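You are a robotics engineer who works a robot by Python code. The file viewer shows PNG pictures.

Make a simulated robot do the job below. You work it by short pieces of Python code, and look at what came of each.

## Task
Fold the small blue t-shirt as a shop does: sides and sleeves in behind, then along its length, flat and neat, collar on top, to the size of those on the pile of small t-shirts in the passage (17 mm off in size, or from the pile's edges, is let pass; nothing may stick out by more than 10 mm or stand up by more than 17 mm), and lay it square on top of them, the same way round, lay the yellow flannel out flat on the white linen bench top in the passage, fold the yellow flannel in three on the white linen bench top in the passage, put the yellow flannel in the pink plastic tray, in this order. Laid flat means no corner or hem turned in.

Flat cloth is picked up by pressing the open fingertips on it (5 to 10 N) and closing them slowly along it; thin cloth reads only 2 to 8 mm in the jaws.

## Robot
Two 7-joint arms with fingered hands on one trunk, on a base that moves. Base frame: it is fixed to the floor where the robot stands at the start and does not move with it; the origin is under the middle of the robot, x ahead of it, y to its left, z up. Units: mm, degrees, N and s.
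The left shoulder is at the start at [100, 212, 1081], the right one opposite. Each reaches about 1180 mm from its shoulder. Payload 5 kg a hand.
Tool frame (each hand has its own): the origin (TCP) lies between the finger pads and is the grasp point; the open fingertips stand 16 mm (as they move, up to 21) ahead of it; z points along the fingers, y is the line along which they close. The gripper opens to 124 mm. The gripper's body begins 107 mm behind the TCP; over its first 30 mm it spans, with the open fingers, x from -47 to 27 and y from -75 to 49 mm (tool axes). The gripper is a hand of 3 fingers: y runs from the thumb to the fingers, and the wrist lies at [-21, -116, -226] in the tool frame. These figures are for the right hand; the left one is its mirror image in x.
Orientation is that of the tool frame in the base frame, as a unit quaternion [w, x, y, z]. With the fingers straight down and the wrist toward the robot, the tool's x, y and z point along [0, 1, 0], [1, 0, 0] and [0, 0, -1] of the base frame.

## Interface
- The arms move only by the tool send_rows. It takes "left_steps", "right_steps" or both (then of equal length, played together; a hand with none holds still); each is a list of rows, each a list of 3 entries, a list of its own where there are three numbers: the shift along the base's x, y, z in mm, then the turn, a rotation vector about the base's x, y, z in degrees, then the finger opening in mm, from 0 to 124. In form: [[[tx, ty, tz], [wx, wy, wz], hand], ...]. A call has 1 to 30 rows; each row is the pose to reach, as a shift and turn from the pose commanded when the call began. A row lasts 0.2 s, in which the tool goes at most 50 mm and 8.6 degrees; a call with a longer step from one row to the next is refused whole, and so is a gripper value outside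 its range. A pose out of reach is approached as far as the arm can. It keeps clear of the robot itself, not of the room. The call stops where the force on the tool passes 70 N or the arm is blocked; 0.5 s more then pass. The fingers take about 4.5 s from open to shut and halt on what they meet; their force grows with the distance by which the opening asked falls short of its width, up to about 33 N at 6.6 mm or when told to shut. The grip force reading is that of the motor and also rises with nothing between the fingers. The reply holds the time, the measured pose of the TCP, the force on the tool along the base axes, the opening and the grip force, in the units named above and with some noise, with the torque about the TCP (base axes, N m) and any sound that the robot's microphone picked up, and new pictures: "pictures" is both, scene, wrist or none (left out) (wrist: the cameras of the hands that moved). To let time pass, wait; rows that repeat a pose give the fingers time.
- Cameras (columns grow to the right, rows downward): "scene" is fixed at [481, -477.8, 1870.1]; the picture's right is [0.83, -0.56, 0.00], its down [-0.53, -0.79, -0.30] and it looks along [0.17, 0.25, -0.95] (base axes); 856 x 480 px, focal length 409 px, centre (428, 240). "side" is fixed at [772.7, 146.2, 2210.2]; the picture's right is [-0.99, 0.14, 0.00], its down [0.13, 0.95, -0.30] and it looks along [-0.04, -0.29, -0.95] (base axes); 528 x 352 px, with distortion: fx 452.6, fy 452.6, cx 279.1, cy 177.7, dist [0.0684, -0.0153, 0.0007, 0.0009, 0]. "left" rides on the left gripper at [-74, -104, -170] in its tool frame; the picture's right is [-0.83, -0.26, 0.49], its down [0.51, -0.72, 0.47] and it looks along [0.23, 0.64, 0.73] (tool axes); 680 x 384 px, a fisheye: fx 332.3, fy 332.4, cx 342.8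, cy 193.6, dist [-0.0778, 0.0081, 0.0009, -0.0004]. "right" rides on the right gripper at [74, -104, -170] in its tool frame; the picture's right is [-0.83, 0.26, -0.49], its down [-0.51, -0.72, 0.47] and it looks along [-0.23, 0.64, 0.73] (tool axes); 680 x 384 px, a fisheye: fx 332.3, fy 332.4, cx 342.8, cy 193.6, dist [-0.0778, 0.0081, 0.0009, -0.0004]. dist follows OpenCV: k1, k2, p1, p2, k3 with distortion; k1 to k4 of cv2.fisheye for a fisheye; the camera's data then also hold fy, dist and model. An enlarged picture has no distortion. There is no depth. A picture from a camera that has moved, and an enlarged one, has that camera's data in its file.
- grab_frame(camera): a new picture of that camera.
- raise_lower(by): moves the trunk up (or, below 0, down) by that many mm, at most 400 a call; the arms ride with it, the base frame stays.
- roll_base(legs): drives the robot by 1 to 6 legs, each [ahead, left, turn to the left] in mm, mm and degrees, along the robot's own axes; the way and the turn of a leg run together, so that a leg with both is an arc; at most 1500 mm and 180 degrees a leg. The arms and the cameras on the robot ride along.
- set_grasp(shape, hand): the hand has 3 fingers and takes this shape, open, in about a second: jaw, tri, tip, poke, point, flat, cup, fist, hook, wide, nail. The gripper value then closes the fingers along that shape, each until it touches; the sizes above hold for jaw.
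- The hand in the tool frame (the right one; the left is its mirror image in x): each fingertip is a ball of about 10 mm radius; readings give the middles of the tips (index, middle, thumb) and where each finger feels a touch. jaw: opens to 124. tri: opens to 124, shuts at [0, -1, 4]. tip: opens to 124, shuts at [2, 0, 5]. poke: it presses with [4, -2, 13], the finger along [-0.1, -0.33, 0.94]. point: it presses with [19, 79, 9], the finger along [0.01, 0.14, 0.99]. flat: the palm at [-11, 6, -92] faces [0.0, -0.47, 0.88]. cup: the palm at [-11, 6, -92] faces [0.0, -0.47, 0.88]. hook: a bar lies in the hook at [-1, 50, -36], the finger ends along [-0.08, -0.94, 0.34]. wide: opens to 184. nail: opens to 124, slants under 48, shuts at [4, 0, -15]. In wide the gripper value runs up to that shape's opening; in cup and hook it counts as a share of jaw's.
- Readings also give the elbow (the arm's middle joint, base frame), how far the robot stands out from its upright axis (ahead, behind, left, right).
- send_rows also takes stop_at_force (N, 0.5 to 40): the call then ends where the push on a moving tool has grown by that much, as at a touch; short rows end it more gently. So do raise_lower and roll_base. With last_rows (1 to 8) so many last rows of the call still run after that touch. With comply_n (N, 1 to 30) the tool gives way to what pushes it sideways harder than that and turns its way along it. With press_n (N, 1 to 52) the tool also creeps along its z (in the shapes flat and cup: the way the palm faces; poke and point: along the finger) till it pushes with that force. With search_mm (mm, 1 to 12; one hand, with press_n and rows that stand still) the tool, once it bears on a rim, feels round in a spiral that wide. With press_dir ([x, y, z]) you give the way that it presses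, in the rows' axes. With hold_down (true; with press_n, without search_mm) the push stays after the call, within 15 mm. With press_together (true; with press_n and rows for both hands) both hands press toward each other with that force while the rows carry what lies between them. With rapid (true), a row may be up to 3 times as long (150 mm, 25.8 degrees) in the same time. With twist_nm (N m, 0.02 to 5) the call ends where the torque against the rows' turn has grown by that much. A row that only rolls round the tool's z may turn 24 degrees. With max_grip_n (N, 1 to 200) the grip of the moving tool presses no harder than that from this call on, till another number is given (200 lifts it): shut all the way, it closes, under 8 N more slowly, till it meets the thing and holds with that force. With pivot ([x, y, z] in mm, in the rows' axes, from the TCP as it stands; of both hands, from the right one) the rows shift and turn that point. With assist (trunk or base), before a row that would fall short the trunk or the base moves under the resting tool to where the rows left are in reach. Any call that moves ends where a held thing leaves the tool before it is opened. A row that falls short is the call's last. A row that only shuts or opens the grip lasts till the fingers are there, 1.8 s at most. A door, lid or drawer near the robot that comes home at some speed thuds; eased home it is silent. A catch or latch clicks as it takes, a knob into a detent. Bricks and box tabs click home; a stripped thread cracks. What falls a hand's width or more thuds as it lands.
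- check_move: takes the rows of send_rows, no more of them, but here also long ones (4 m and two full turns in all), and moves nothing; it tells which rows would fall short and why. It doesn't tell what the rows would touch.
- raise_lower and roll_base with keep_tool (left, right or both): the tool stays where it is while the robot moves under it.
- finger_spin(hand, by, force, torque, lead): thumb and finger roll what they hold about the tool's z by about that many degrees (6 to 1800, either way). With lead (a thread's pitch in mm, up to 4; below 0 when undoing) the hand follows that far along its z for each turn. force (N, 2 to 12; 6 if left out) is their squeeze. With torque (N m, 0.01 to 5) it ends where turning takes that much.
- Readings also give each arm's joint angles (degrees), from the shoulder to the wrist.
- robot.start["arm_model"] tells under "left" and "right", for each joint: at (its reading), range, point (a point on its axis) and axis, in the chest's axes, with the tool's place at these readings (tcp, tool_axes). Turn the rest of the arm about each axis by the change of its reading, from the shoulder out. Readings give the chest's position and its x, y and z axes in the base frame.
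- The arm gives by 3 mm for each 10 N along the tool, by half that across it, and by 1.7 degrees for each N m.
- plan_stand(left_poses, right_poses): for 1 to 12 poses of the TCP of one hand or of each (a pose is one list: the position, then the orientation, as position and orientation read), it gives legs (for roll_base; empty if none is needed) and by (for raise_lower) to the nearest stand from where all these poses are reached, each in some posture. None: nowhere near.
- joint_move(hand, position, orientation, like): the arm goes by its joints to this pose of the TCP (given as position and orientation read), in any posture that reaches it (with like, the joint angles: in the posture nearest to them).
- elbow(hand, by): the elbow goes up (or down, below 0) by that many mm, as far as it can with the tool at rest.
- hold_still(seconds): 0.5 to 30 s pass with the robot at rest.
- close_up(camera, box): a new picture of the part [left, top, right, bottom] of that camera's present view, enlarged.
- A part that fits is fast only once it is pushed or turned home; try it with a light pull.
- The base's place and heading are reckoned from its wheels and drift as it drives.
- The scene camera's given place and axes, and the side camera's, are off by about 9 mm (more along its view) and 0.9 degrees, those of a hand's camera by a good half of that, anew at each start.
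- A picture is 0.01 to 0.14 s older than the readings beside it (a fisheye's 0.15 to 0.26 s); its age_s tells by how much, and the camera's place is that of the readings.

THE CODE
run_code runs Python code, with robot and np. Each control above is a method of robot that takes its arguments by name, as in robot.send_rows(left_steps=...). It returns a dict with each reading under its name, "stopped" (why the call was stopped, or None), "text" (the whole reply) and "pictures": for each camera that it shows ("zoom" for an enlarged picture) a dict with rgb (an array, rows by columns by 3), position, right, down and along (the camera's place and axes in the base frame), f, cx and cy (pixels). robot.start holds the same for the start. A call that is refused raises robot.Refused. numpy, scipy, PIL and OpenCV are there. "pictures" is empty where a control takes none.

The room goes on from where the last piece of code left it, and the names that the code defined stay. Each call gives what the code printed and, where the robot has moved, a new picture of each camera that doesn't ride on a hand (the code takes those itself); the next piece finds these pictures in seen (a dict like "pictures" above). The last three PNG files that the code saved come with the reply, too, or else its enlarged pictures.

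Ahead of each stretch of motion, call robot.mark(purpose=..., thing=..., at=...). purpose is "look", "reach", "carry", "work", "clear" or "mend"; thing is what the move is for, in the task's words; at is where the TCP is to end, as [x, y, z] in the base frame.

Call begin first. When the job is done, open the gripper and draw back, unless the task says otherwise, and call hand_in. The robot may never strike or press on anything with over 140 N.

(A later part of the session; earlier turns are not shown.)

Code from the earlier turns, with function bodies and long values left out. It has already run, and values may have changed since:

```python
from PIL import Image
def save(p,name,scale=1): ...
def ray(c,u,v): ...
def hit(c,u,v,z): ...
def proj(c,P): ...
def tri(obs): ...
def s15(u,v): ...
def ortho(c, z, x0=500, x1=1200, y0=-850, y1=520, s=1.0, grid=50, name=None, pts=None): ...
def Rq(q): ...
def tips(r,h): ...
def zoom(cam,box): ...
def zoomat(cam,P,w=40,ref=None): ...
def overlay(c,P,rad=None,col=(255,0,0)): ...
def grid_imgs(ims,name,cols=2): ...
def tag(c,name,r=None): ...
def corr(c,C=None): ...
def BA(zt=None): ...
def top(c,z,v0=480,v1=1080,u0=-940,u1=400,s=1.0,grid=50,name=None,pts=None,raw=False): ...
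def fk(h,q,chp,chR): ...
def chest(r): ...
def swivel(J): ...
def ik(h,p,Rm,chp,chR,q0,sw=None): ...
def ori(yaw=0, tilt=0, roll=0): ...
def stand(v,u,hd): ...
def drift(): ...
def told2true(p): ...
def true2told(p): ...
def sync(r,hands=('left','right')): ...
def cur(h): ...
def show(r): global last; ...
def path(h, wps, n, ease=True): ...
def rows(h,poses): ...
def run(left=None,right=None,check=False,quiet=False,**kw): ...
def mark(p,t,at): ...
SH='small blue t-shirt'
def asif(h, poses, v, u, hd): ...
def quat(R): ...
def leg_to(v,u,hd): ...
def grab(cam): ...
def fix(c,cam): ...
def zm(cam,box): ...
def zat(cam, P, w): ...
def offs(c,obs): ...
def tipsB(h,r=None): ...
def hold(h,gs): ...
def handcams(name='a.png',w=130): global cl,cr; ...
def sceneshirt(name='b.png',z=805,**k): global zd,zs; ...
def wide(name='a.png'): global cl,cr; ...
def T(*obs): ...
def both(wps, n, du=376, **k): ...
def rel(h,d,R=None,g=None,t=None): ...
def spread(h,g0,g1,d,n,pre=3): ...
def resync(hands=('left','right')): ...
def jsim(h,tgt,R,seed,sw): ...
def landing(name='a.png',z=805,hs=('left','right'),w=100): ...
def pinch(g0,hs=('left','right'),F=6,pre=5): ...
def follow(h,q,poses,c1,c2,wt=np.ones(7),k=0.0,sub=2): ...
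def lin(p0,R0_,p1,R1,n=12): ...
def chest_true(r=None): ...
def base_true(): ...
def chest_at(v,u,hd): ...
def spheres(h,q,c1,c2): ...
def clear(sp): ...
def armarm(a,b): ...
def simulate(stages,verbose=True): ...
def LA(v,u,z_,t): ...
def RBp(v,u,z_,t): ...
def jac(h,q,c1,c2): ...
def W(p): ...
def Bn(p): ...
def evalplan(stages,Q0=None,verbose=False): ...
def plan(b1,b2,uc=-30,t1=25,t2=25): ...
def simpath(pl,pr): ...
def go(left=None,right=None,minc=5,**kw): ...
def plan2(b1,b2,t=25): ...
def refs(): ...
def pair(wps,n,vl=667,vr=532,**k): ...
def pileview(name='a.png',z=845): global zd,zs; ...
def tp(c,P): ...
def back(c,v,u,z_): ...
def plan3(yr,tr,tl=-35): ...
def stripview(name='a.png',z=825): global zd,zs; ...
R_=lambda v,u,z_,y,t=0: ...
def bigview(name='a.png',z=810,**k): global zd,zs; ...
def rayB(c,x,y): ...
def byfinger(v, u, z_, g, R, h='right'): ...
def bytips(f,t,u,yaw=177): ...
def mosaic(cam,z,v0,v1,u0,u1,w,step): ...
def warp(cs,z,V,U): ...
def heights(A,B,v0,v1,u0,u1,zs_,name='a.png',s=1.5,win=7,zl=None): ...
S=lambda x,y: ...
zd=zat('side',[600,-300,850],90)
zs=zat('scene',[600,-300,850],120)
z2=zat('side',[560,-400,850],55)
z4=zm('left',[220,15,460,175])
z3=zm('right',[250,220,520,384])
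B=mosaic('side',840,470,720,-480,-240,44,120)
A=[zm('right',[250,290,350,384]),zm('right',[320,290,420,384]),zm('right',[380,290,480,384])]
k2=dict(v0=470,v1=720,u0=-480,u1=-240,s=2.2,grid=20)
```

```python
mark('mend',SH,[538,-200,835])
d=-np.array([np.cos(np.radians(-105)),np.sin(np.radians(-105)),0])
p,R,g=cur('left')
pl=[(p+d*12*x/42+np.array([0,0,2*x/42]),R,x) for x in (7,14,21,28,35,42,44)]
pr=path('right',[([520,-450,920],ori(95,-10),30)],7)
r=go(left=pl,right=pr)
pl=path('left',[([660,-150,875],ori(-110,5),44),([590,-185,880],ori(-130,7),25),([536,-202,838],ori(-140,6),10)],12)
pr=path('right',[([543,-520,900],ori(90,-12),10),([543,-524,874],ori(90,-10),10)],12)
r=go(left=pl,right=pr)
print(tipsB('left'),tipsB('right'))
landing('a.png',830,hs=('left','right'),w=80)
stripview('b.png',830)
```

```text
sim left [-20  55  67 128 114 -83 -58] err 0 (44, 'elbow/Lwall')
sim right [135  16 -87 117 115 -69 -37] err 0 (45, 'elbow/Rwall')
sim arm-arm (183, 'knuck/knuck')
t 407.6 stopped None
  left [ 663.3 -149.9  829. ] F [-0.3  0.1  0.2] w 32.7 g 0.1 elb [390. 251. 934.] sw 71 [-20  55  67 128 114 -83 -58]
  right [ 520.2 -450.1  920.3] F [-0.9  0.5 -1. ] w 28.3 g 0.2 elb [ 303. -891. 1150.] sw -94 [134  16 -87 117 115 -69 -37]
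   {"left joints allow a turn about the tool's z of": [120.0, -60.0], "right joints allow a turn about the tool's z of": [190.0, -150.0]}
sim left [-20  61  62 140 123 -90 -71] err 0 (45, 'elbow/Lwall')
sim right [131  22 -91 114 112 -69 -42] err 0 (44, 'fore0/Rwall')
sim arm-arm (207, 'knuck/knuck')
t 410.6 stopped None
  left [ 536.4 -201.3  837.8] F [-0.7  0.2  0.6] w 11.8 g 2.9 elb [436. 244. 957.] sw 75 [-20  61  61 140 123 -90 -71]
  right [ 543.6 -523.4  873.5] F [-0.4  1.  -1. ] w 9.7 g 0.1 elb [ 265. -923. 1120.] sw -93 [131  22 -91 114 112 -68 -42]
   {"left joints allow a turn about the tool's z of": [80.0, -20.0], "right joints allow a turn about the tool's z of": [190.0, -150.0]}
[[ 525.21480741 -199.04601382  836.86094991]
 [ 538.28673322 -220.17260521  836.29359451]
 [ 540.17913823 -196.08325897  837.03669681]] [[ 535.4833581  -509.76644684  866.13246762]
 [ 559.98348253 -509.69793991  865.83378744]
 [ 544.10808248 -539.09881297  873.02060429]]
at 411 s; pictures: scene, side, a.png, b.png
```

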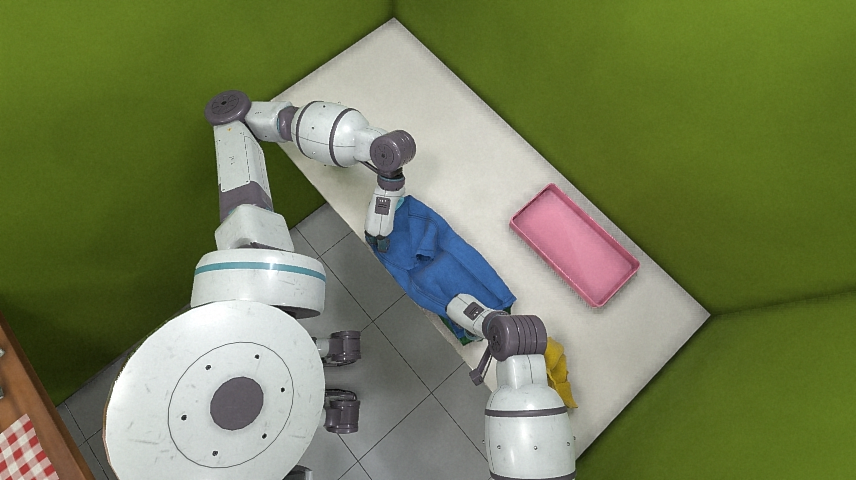

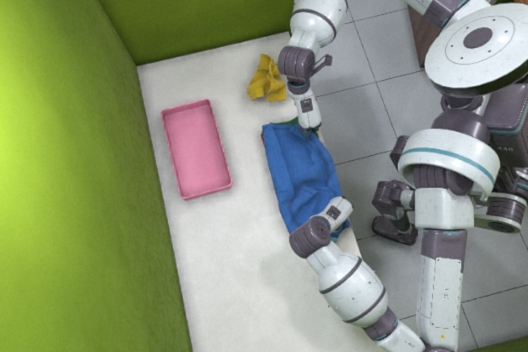

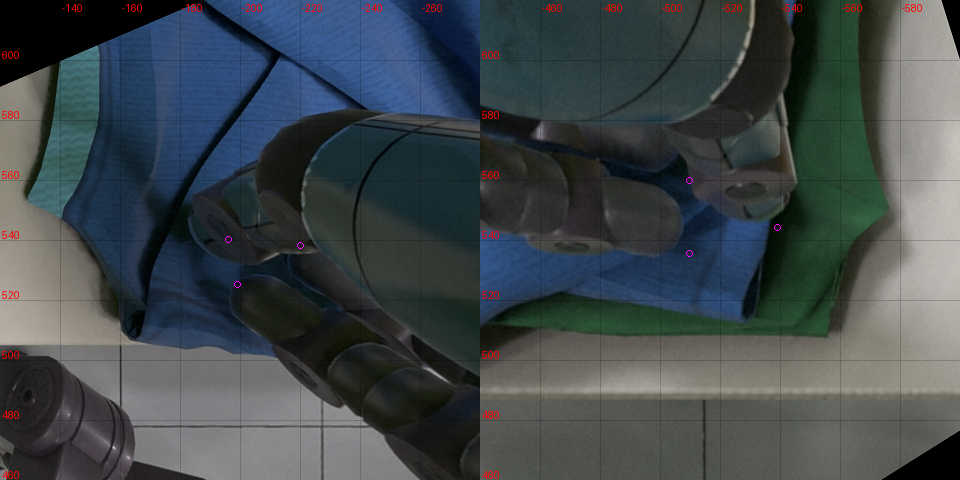

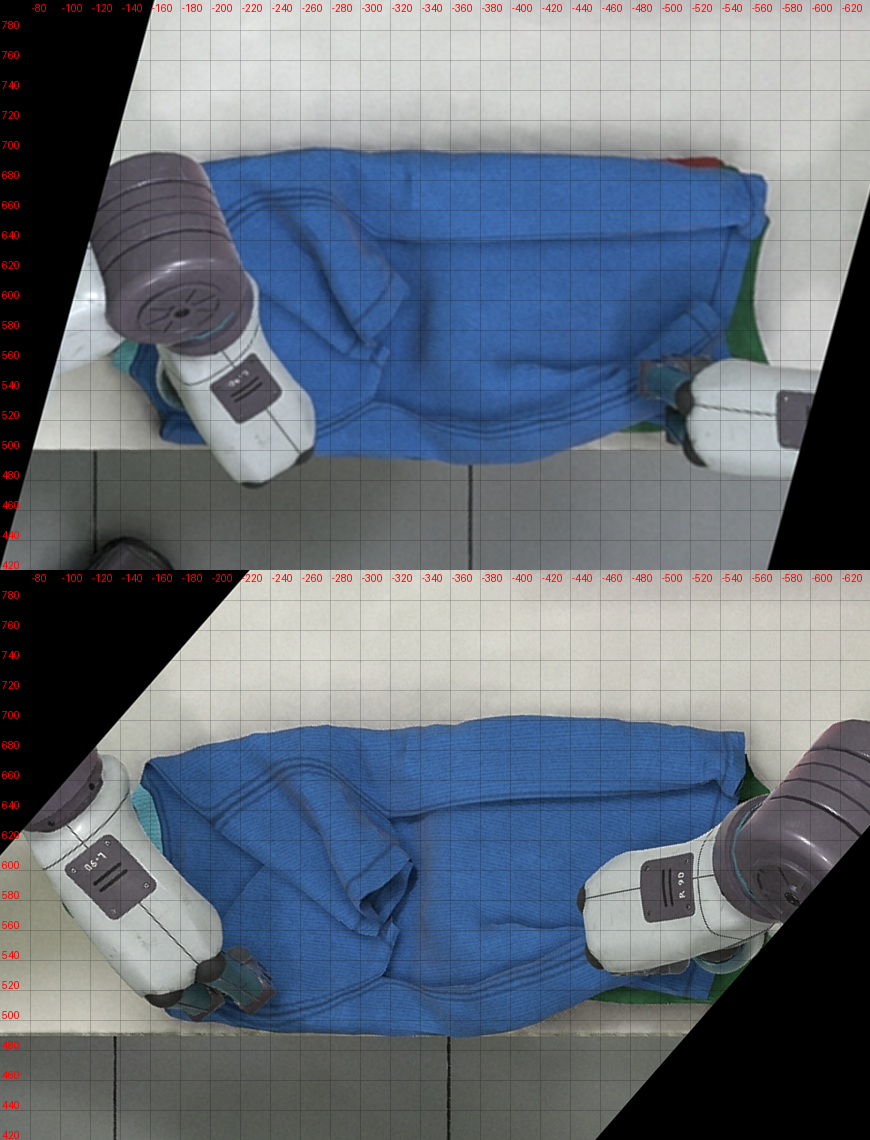

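```python
mark('mend',SH,[548,-178,820])
r=go(left=path('left',[([534,-202,824],None,10)],3),right=path('right',[([541,-522,856],None,10)],3))
pl0,Rl,_=cur('left');pr0,Rr,_=cur('right')
s=[0]*7+list(np.linspace(0.1,1,10))+[1]
r=run(left=[(pl0+np.array([10,20,0])*x,Rl,10) for x in s],right=[(pr0+np.array([0,-14,0])*x,Rr,10) for x in s],press_n=7)
print(tipsB('left'),tipsB('right'))
landing('a.png',830,hs=('left','right'),w=80)
stripview('b.png',830)
```

```text
sim left [-21  61  60 140 121 -89 -72] err 0 (50, 'elbow/Lwall')
sim right [130  23 -92 115 110 -67 -42] err 0 (44, 'fore0/Rwall')
sim arm-arm (205, 'knuck/knuck')
t 411.7 stopped None
  left [ 533.8 -202.5  823.7] F [-0.2  0.1  0.7] w 9.1 g 0.1 elb [431. 245. 955.] sw 76 [-20  61  60 140 121 -89 -72]
  right [ 540.5 -522.2  856.5] F [-0.2  0.5 -0.8] w 9.9 g 0.2 elb [ 264. -923. 1109.] sw -93 [130  22 -92 115 110 -68 -41]
   {"left joints allow a turn about the tool's z of": [80.0, -20.0], "right joints allow a turn about the tool's z of": [180.0, -150.0]}
t 415.9 stopped None
  left [ 542.1 -183.1  820.3] F [-2.  -2.9  9.1] w 10.3 g 0.1 elb [416. 248. 947.] sw 75 [-21  59  60 138 121 -92 -75]
  right [ 540.  -538.7  837.5] F [-0.5  3.3  2.5] w 10.1 g 7.0 elb [ 254. -930. 1094.] sw -92 [128  24 -92 114 108 -68 -44]
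   {"left joints allow a turn about the tool's z of": [80.0, -30.0], "right joints allow a turn about the tool's z of": [180.0, -150.0]}
[[ 525.65636692 -185.11080738  816.71276975]
 [ 540.09701736 -206.13857026  817.22345892]
 [ 553.12545742 -173.6849278   814.45925187]] [[ 532.31526156 -527.93813594  832.6803812 ]
 [ 556.21783612 -529.26764087  833.40103809]
 [ 539.04066684 -540.7585334   838.67590726]]
at 417 s; pictures: scene, side, a.png, b.png
```

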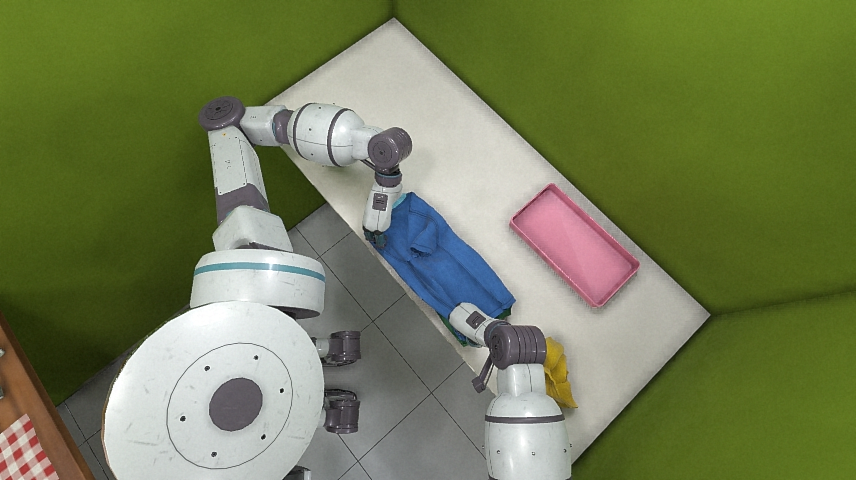

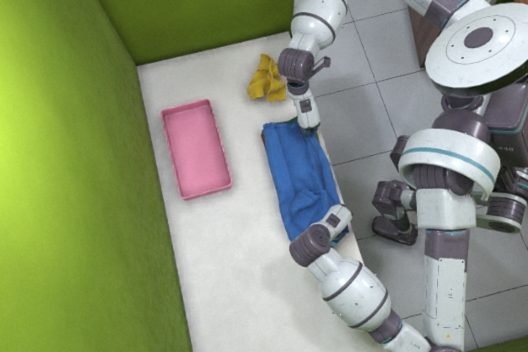

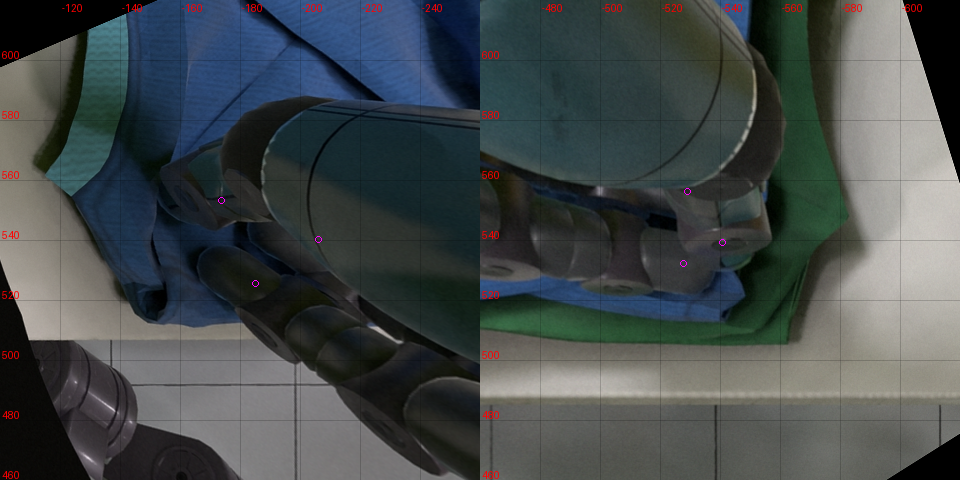

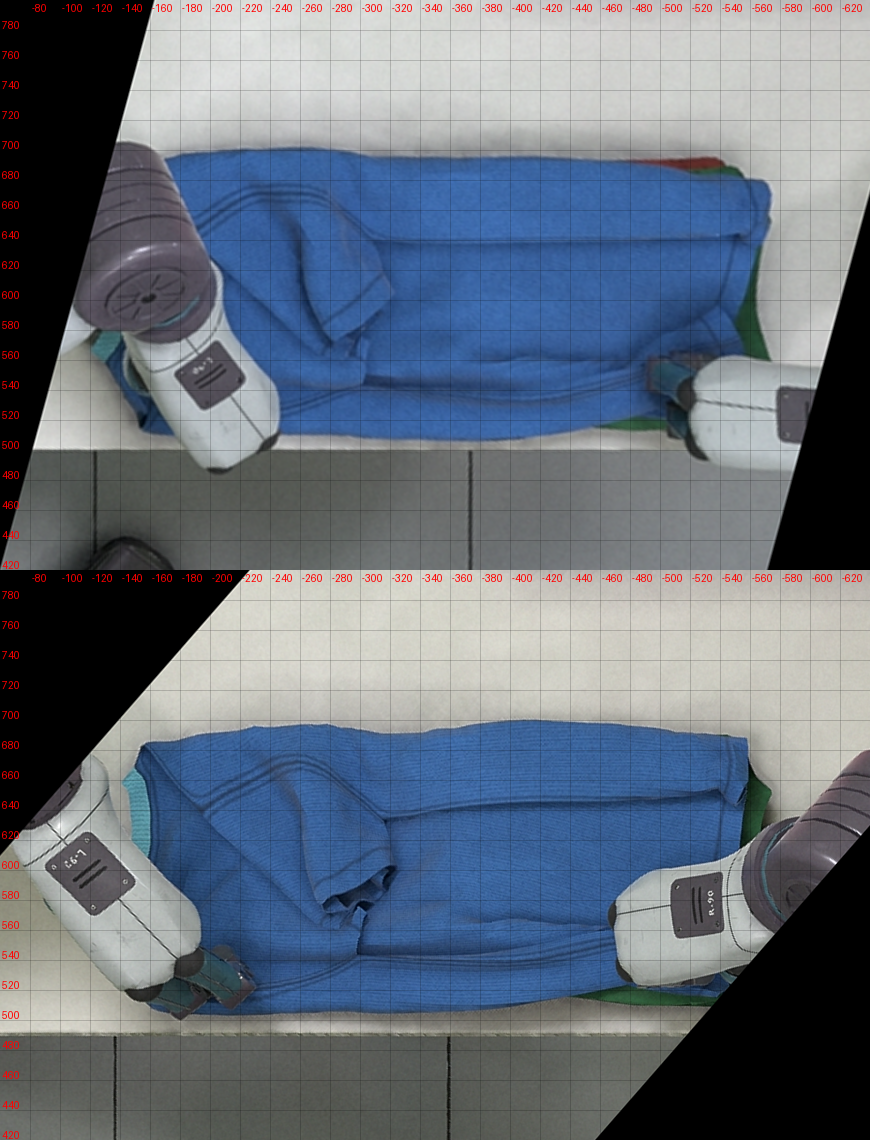

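```python
z1=zat('scene',[540,-380,840],50);z3=zm('right',[180,150,400,384]);z4=zm('left',[300,150,560,384])
Image.fromarray(z1['rgb']).save('a.png')
grid_imgs([z3['rgb'],z4['rgb']],'b.png',2)
grid_imgs([grab('right')['rgb'],grab('left')['rgb']],'c.png',1)
```

```text
at 417 s; pictures: a.png, b.png, c.png
```

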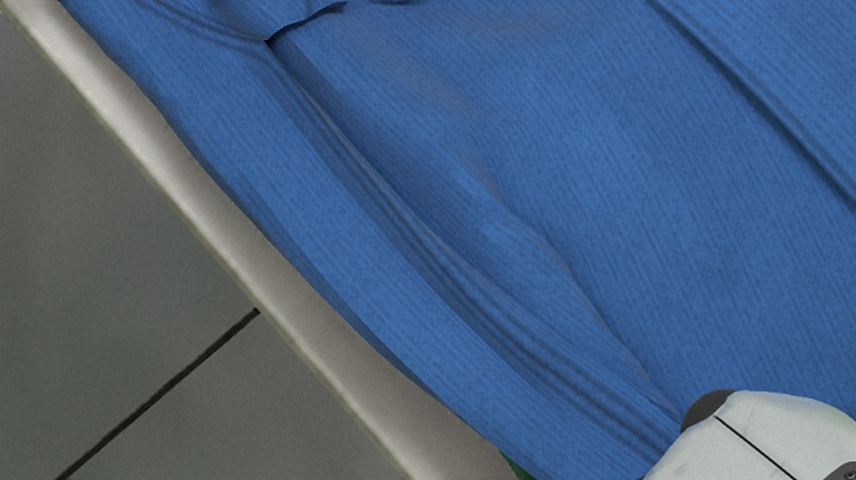

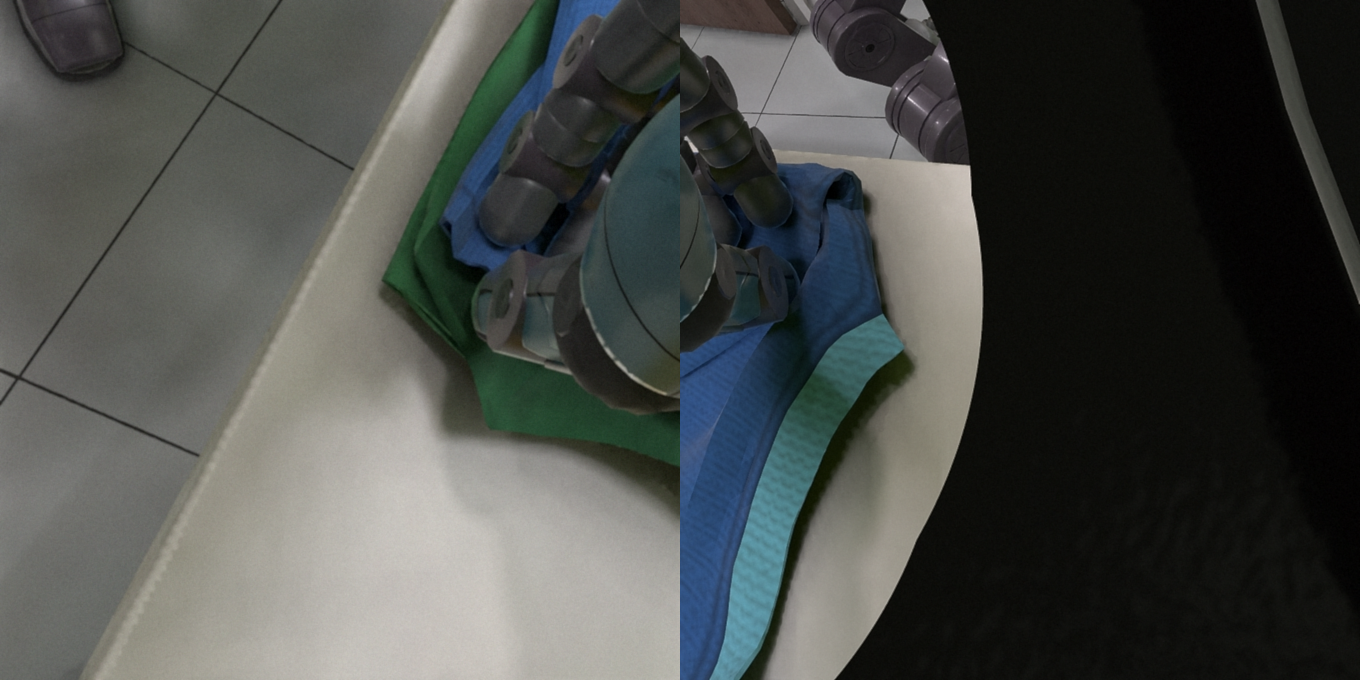

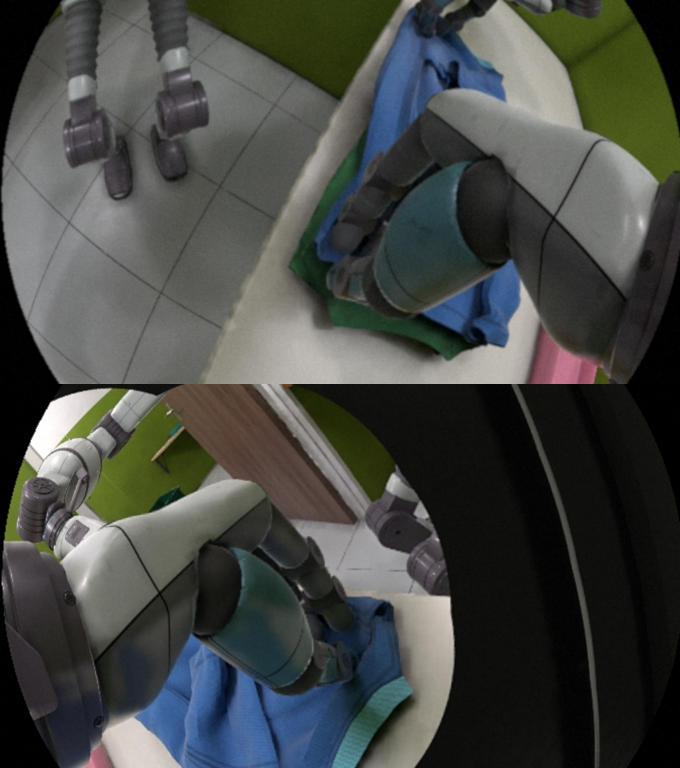

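```python
mark('mend',SH,[500,-500,930])
r=go(right=path('right',[([540,-538,880],None,10),([505,-505,930],ori(70,-20),30)],8))
stripview('a.png',835)
cr=grab('right')
z3=zm('right',[200,60,520,384])
grid_imgs([zd['rgb'],zs['rgb']],'b.png',1)
Image.fromarray(z3['rgb']).save('c.png')
```

```text
sim right [142  21 -92 121 108 -69 -11] err 0 (36, 'barrel/Rwall')
sim arm-arm (213, 'knuck/knuck')
t 419.2 stopped None
  left [ 542.9 -182.6  818.7] F [-1.2 -0.4  4.5] w 5.9 g 1.1 elb [416. 247. 945.] sw 75 [-21  58  61 138 121 -92 -75]
  right [ 505.3 -505.8  927.8] F [-0.3  1.3 -1.3] w 29.4 g 0.1 elb [ 263. -906. 1204.] sw -100 [142  21 -92 121 107 -69 -10]
   {"right joints allow a turn about the tool's z of": [170.0, -170.0]}
at 419 s; pictures: scene, side, a.png, b.png, c.png
```

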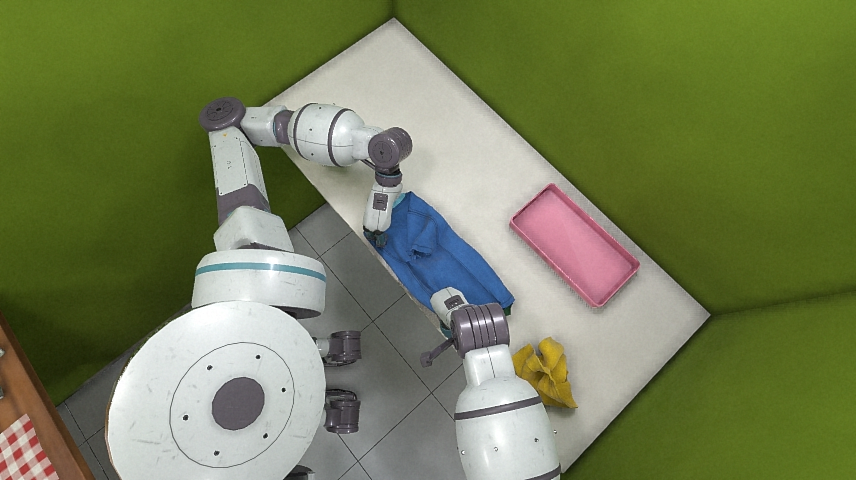

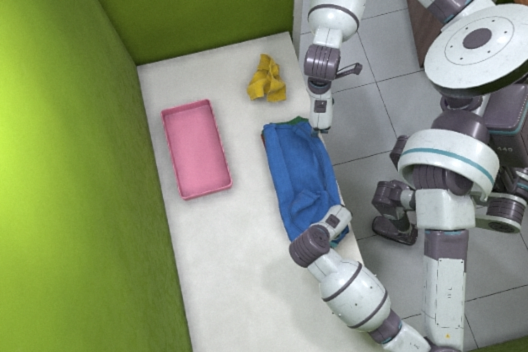

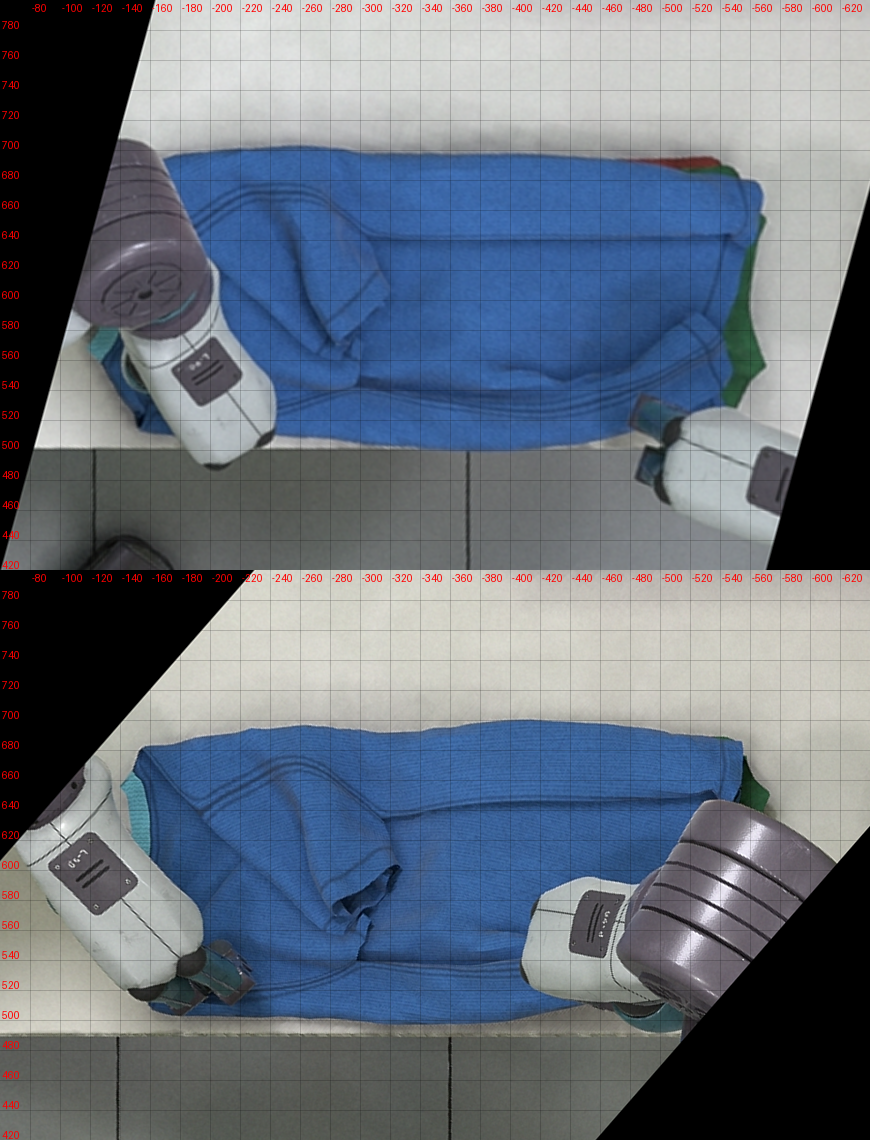

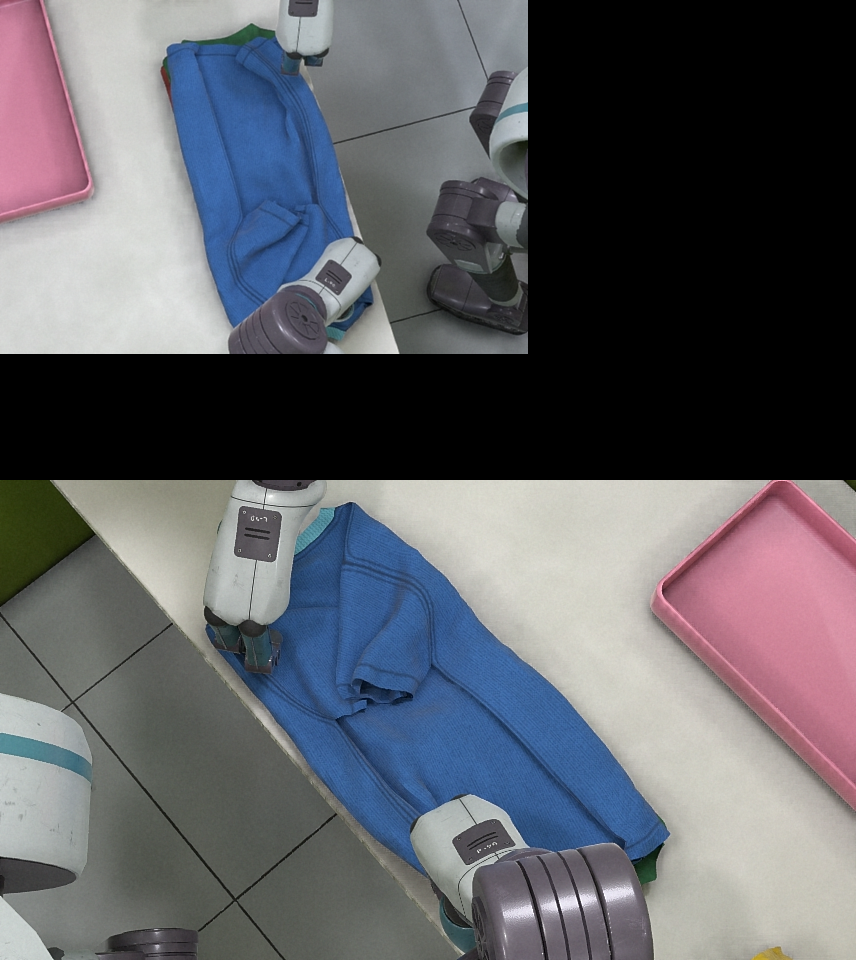

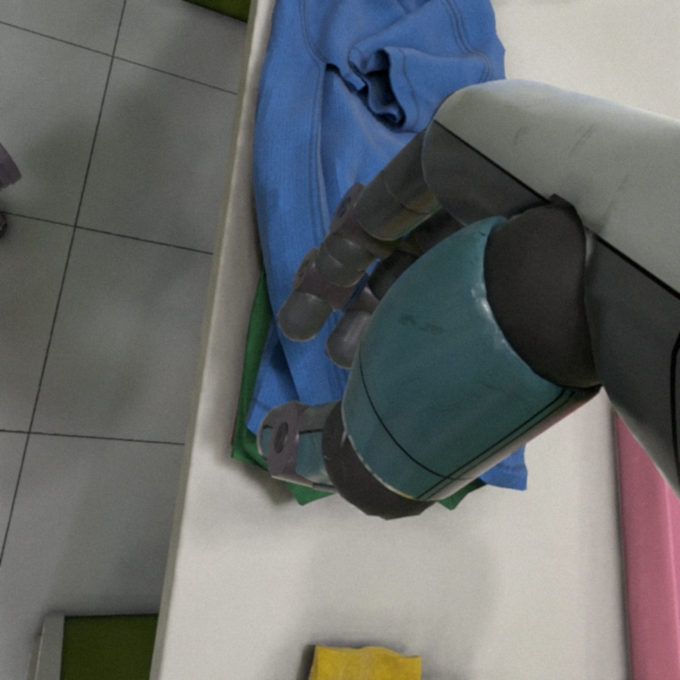

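```python
mark('mend',SH,[575,-512,880])
R=ori(38,-25)
w=byfinger(592,-495,878,40,R)
print(w[0])
r=go(right=path('right',[w],8))
print(tipsB('right'))
z3=zm('right',[230,130,450,350]);z2=zat('side',[570,-500,850],32)
k2=dict(v0=500,v1=660,u0=-590,u1=-430,s=3,grid=20,pts=tipsB('right'))
grid_imgs([top(z,zz,**k2) for zz in (842,856) for z in (z2,z3)],'a.png',2)
Image.fromarray(z3['rgb']).save('b.png')
```

```text
[ 574.33049228 -512.79329676  895.21008679]
sim right [145  15 -99 112 101 -68  18] err 0 (76, 'fore0/Rwall')
sim arm-arm (213, 'knuck/knuck')
t 421.3 stopped None
  left [ 542.8 -182.8  818.9] F [-0.8 -0.2  4.7] w 5.5 g 0.6 elb [416. 247. 944.] sw 75 [-21  58  61 139 121 -92 -75]
  right [ 574.4 -513.1  895. ] F [-0.7  0.1 -1.8] w 40.1 g 0.1 elb [ 302. -873. 1218.] sw -106 [144  15 -99 112 101 -68  18]
   {"right joints allow a turn about the tool's z of": [170.0, -170.0]}
[[ 587.89681556 -491.36499615  878.82746994]
 [ 604.44017915 -510.54846571  877.82666184]
 [ 552.09517799 -530.32981764  905.34699923]]
at 421 s; pictures: scene, side, a.png, b.png
```

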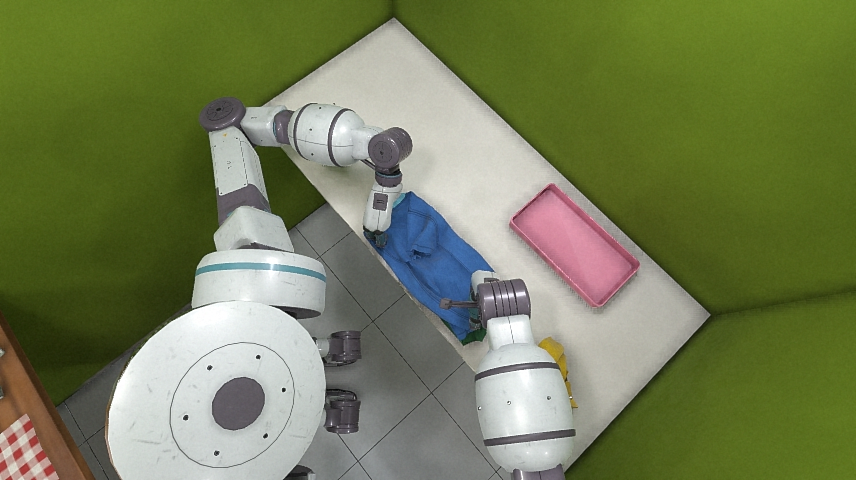

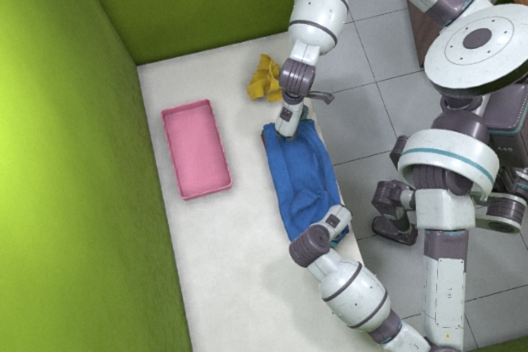

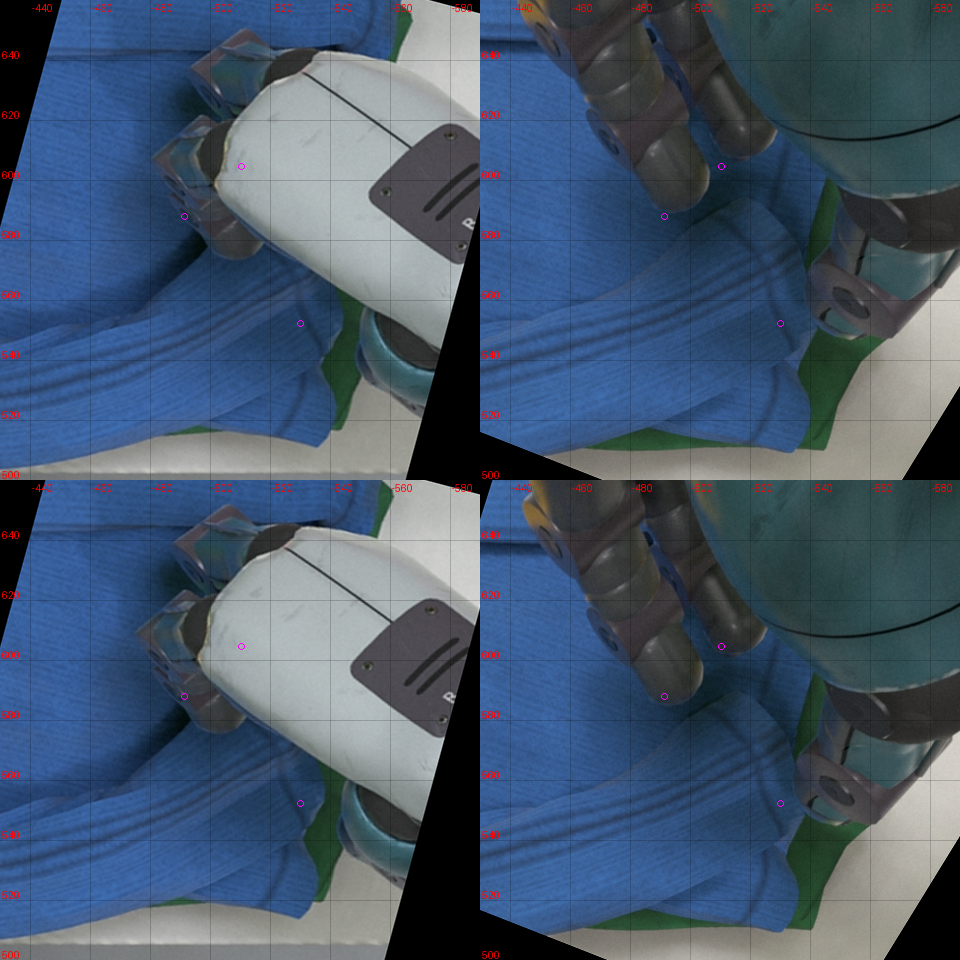

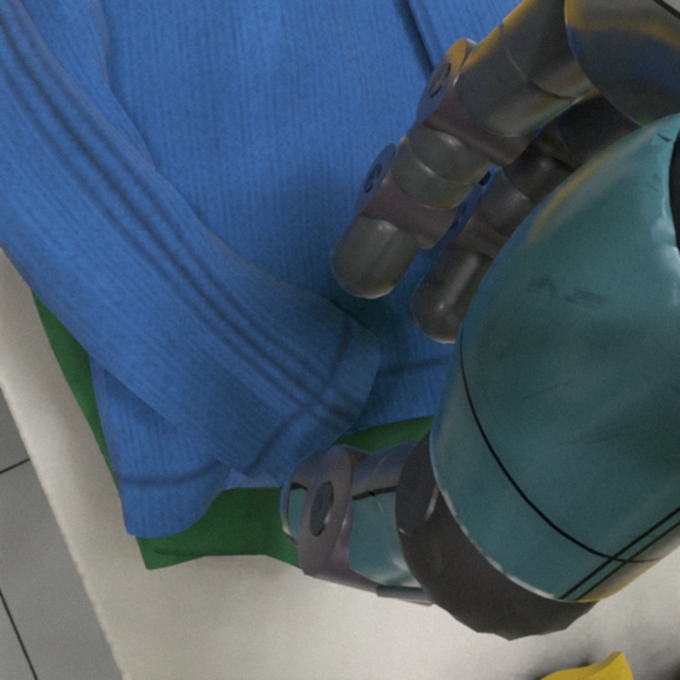

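```python
R=ori(33,-30)
n=np.array([np.cos(np.radians(33)),np.sin(np.radians(33))])
f0=np.array([591,-486.])
f1=f0-26*n
wps=[byfinger(*(f0+3*n),862,40,R),byfinger(*f0,851.5,40,R),byfinger(*f1,851.5,36,R)]
r=go(right=path('right',wps,9))
print(tipsB('right'))
z3=zm('right',[230,130,450,350]);z2=zat('side',[570,-500,850],32)
grid_imgs([z3['rgb'],z2['rgb']],'b.png',2)
```

```text
sim right [ 144   13 -102  113  100  -70   25] err 0 (67, 'elbow/Rwall')
sim arm-arm (221, 'knuck/knuck')
t 423.5 stopped None
  left [ 542.9 -182.7  818.8] F [-1.1 -0.2  5.1] w 5.5 g 0.9 elb [416. 248. 945.] sw 75 [-21  58  61 138 121 -92 -75]
  right [ 552.9 -514.6  869.6] F [-0.8  0.5 -1.6] w 37.2 g 0.1 elb [ 309. -865. 1224.] sw -109 [ 145   13 -103  113  100  -69   25]
   {"right joints allow a turn about the tool's z of": [160.0, -180.0]}
[[ 566.28844461 -495.76306041  852.11924745]
 [ 579.28915861 -517.12513997  852.32659295]
 [ 530.78375051 -528.82865572  880.84664036]]
at 423 s; pictures: scene, side, b.png
```

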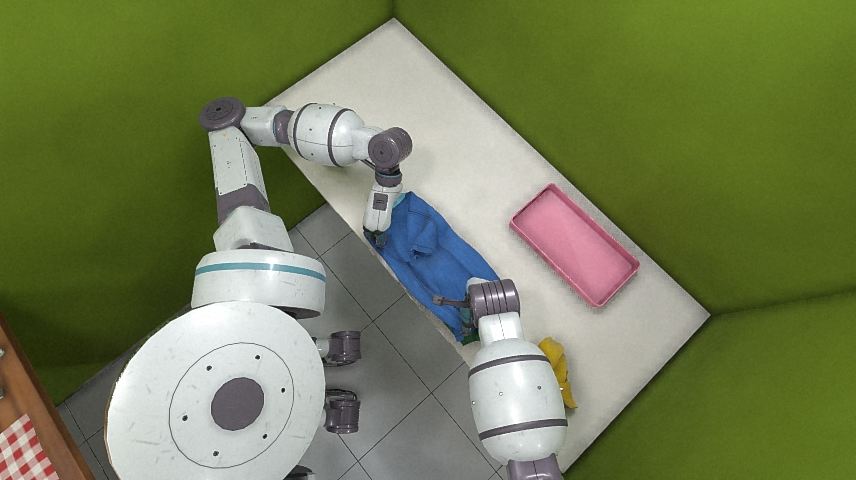

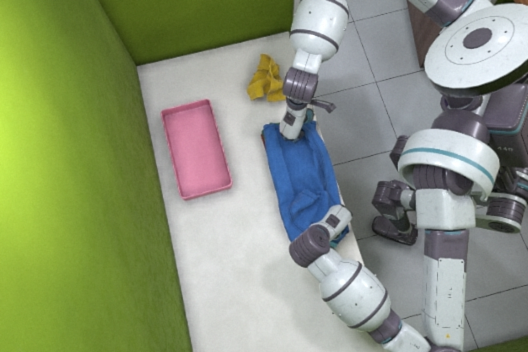

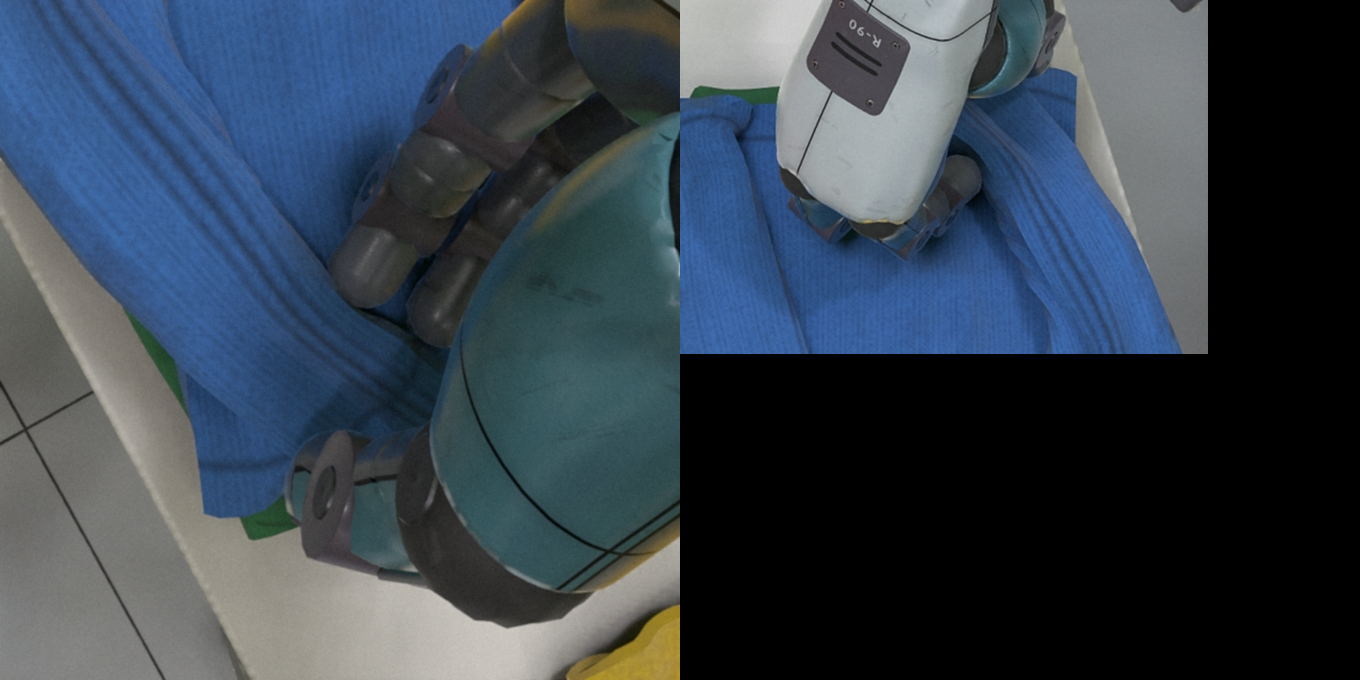

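```python
R=ori(22,-6)
f=np.array([566,-499.5])
t=tipsB('right'); print((t[0]+t[1])/2)
w0=byfinger(*f,851.5,36,R)
ps=path('right',[w0],5)+[byfinger(*f,851.5,g,R) for g in (30,24,18,12,6,0,0)]
r=go(right=ps)
print(tipsB('right'))
z3=zm('right',[230,130,450,350]);z2=zat('side',[570,-500,850],32)
grid_imgs([z3['rgb'],z2['rgb']],'b.png',2)
```

```text
[ 572.78880161 -506.44410019  852.2229202 ]
sim right [ 142   23 -104  127   74  -53   50] err 0 (68, 'knuck/pile')
sim arm-arm (231, 'knuck/knuck')
t 426.4 stopped None
  left [ 542.9 -182.8  818.9] F [-1.  -0.5  5. ] w 5.5 g 0.5 elb [417. 247. 944.] sw 75 [-20  58  61 139 121 -92 -74]
  right [ 557.5 -503.9  857.8] F [-0.6  0.3 -0.7] w 4.8 g 33.1 elb [ 246. -920. 1193.] sw -105 [ 142   24 -103  128   74  -54   50]
   {"right joints allow a turn about the tool's z of": [150.0, -210.0]}
[[ 568.01032065 -495.3497049   852.04269074]
 [ 567.18136821 -515.93731013  856.27392565]
 [ 555.93775756 -506.54417727  858.95912111]]
at 427 s; pictures: scene, side, b.png
```

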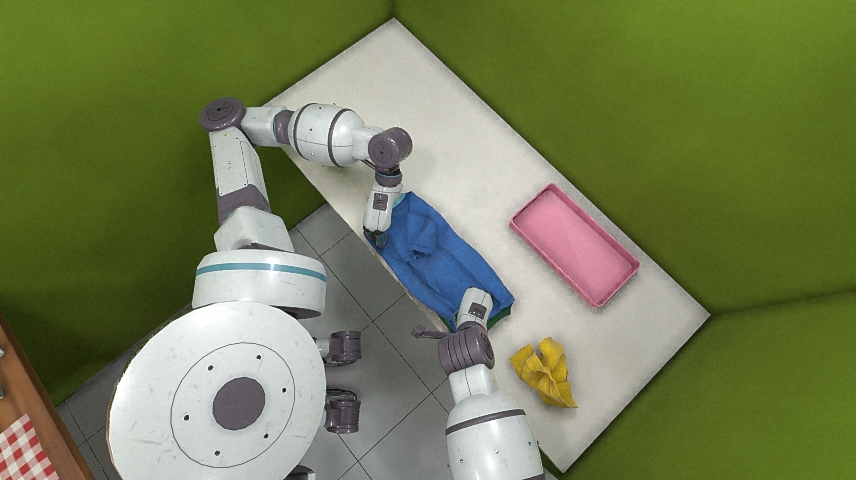

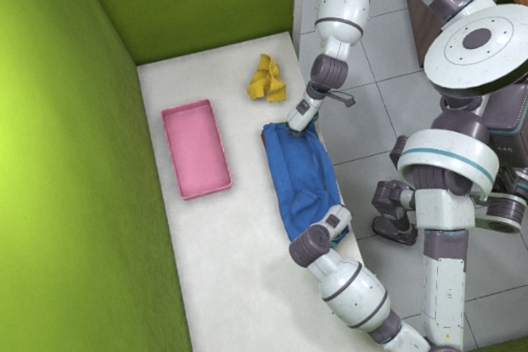

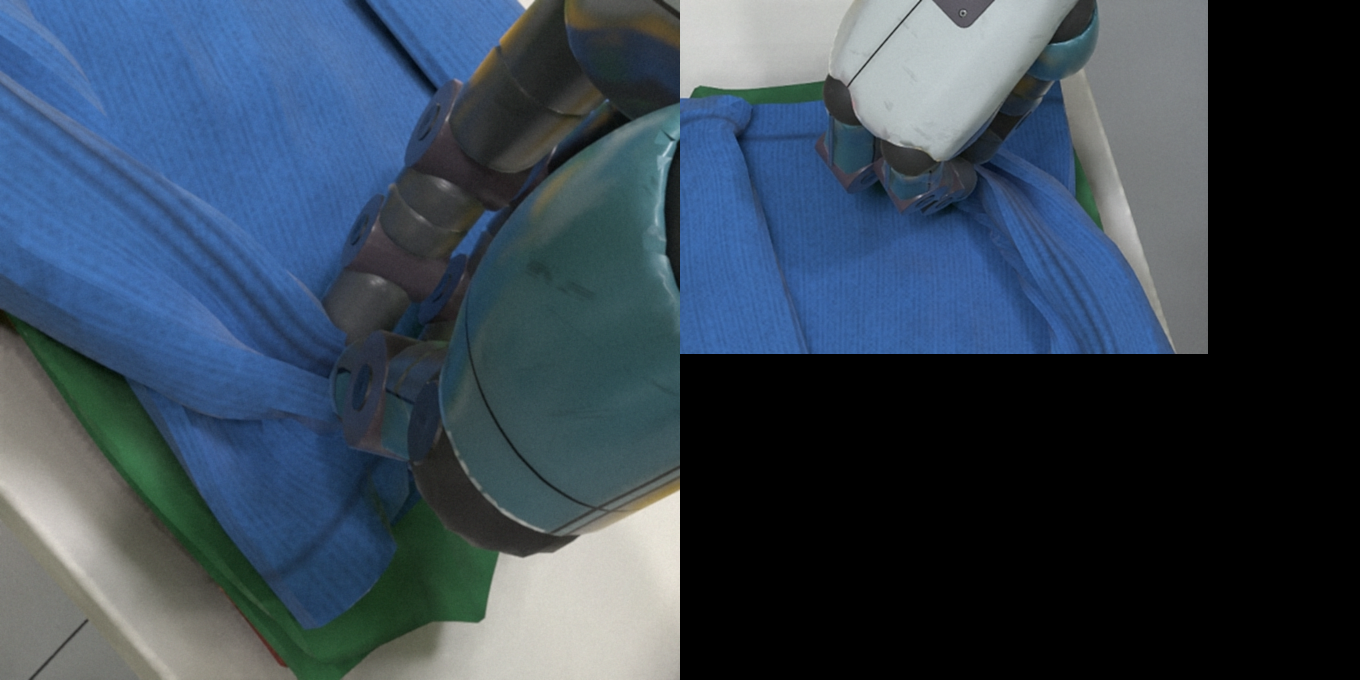

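```python
mark('mend',SH,[580,-508,900])
r=go(right=path('right',[([566,-505,885],None,0),([582,-508,900],ori(22,-10),0)],6))
stripview('a.png',840)
cr=grab('right')
z3=zm('right',[100,60,460,384])
grid_imgs([zd['rgb'],zs['rgb']],'b.png',1)
Image.fromarray(z3['rgb']).save('c.png')
```

```text
sim right [ 145   21 -100  121   86  -57   43] err 0 (78, 'fore0/Rwall')
sim arm-arm (239, 'knuck/knuck')
t 428.1 stopped None
  left [ 542.9 -182.8  818.9] F [-1.1 -0.7  5.3] w 5.5 g 1.0 elb [417. 247. 945.] sw 75 [-21  58  61 139 121 -92 -75]
  right [ 582.  -507.6  900. ] F [-0.9  0.4 -1.2] w 2.7 g 33.0 elb [ 257. -904. 1223.] sw -106 [ 145   21 -100  121   85  -57   43]
   {"right joints allow a turn about the tool's z of": [160.0, -200.0]}
at 428 s; pictures: scene, side, a.png, b.png, c.png
```

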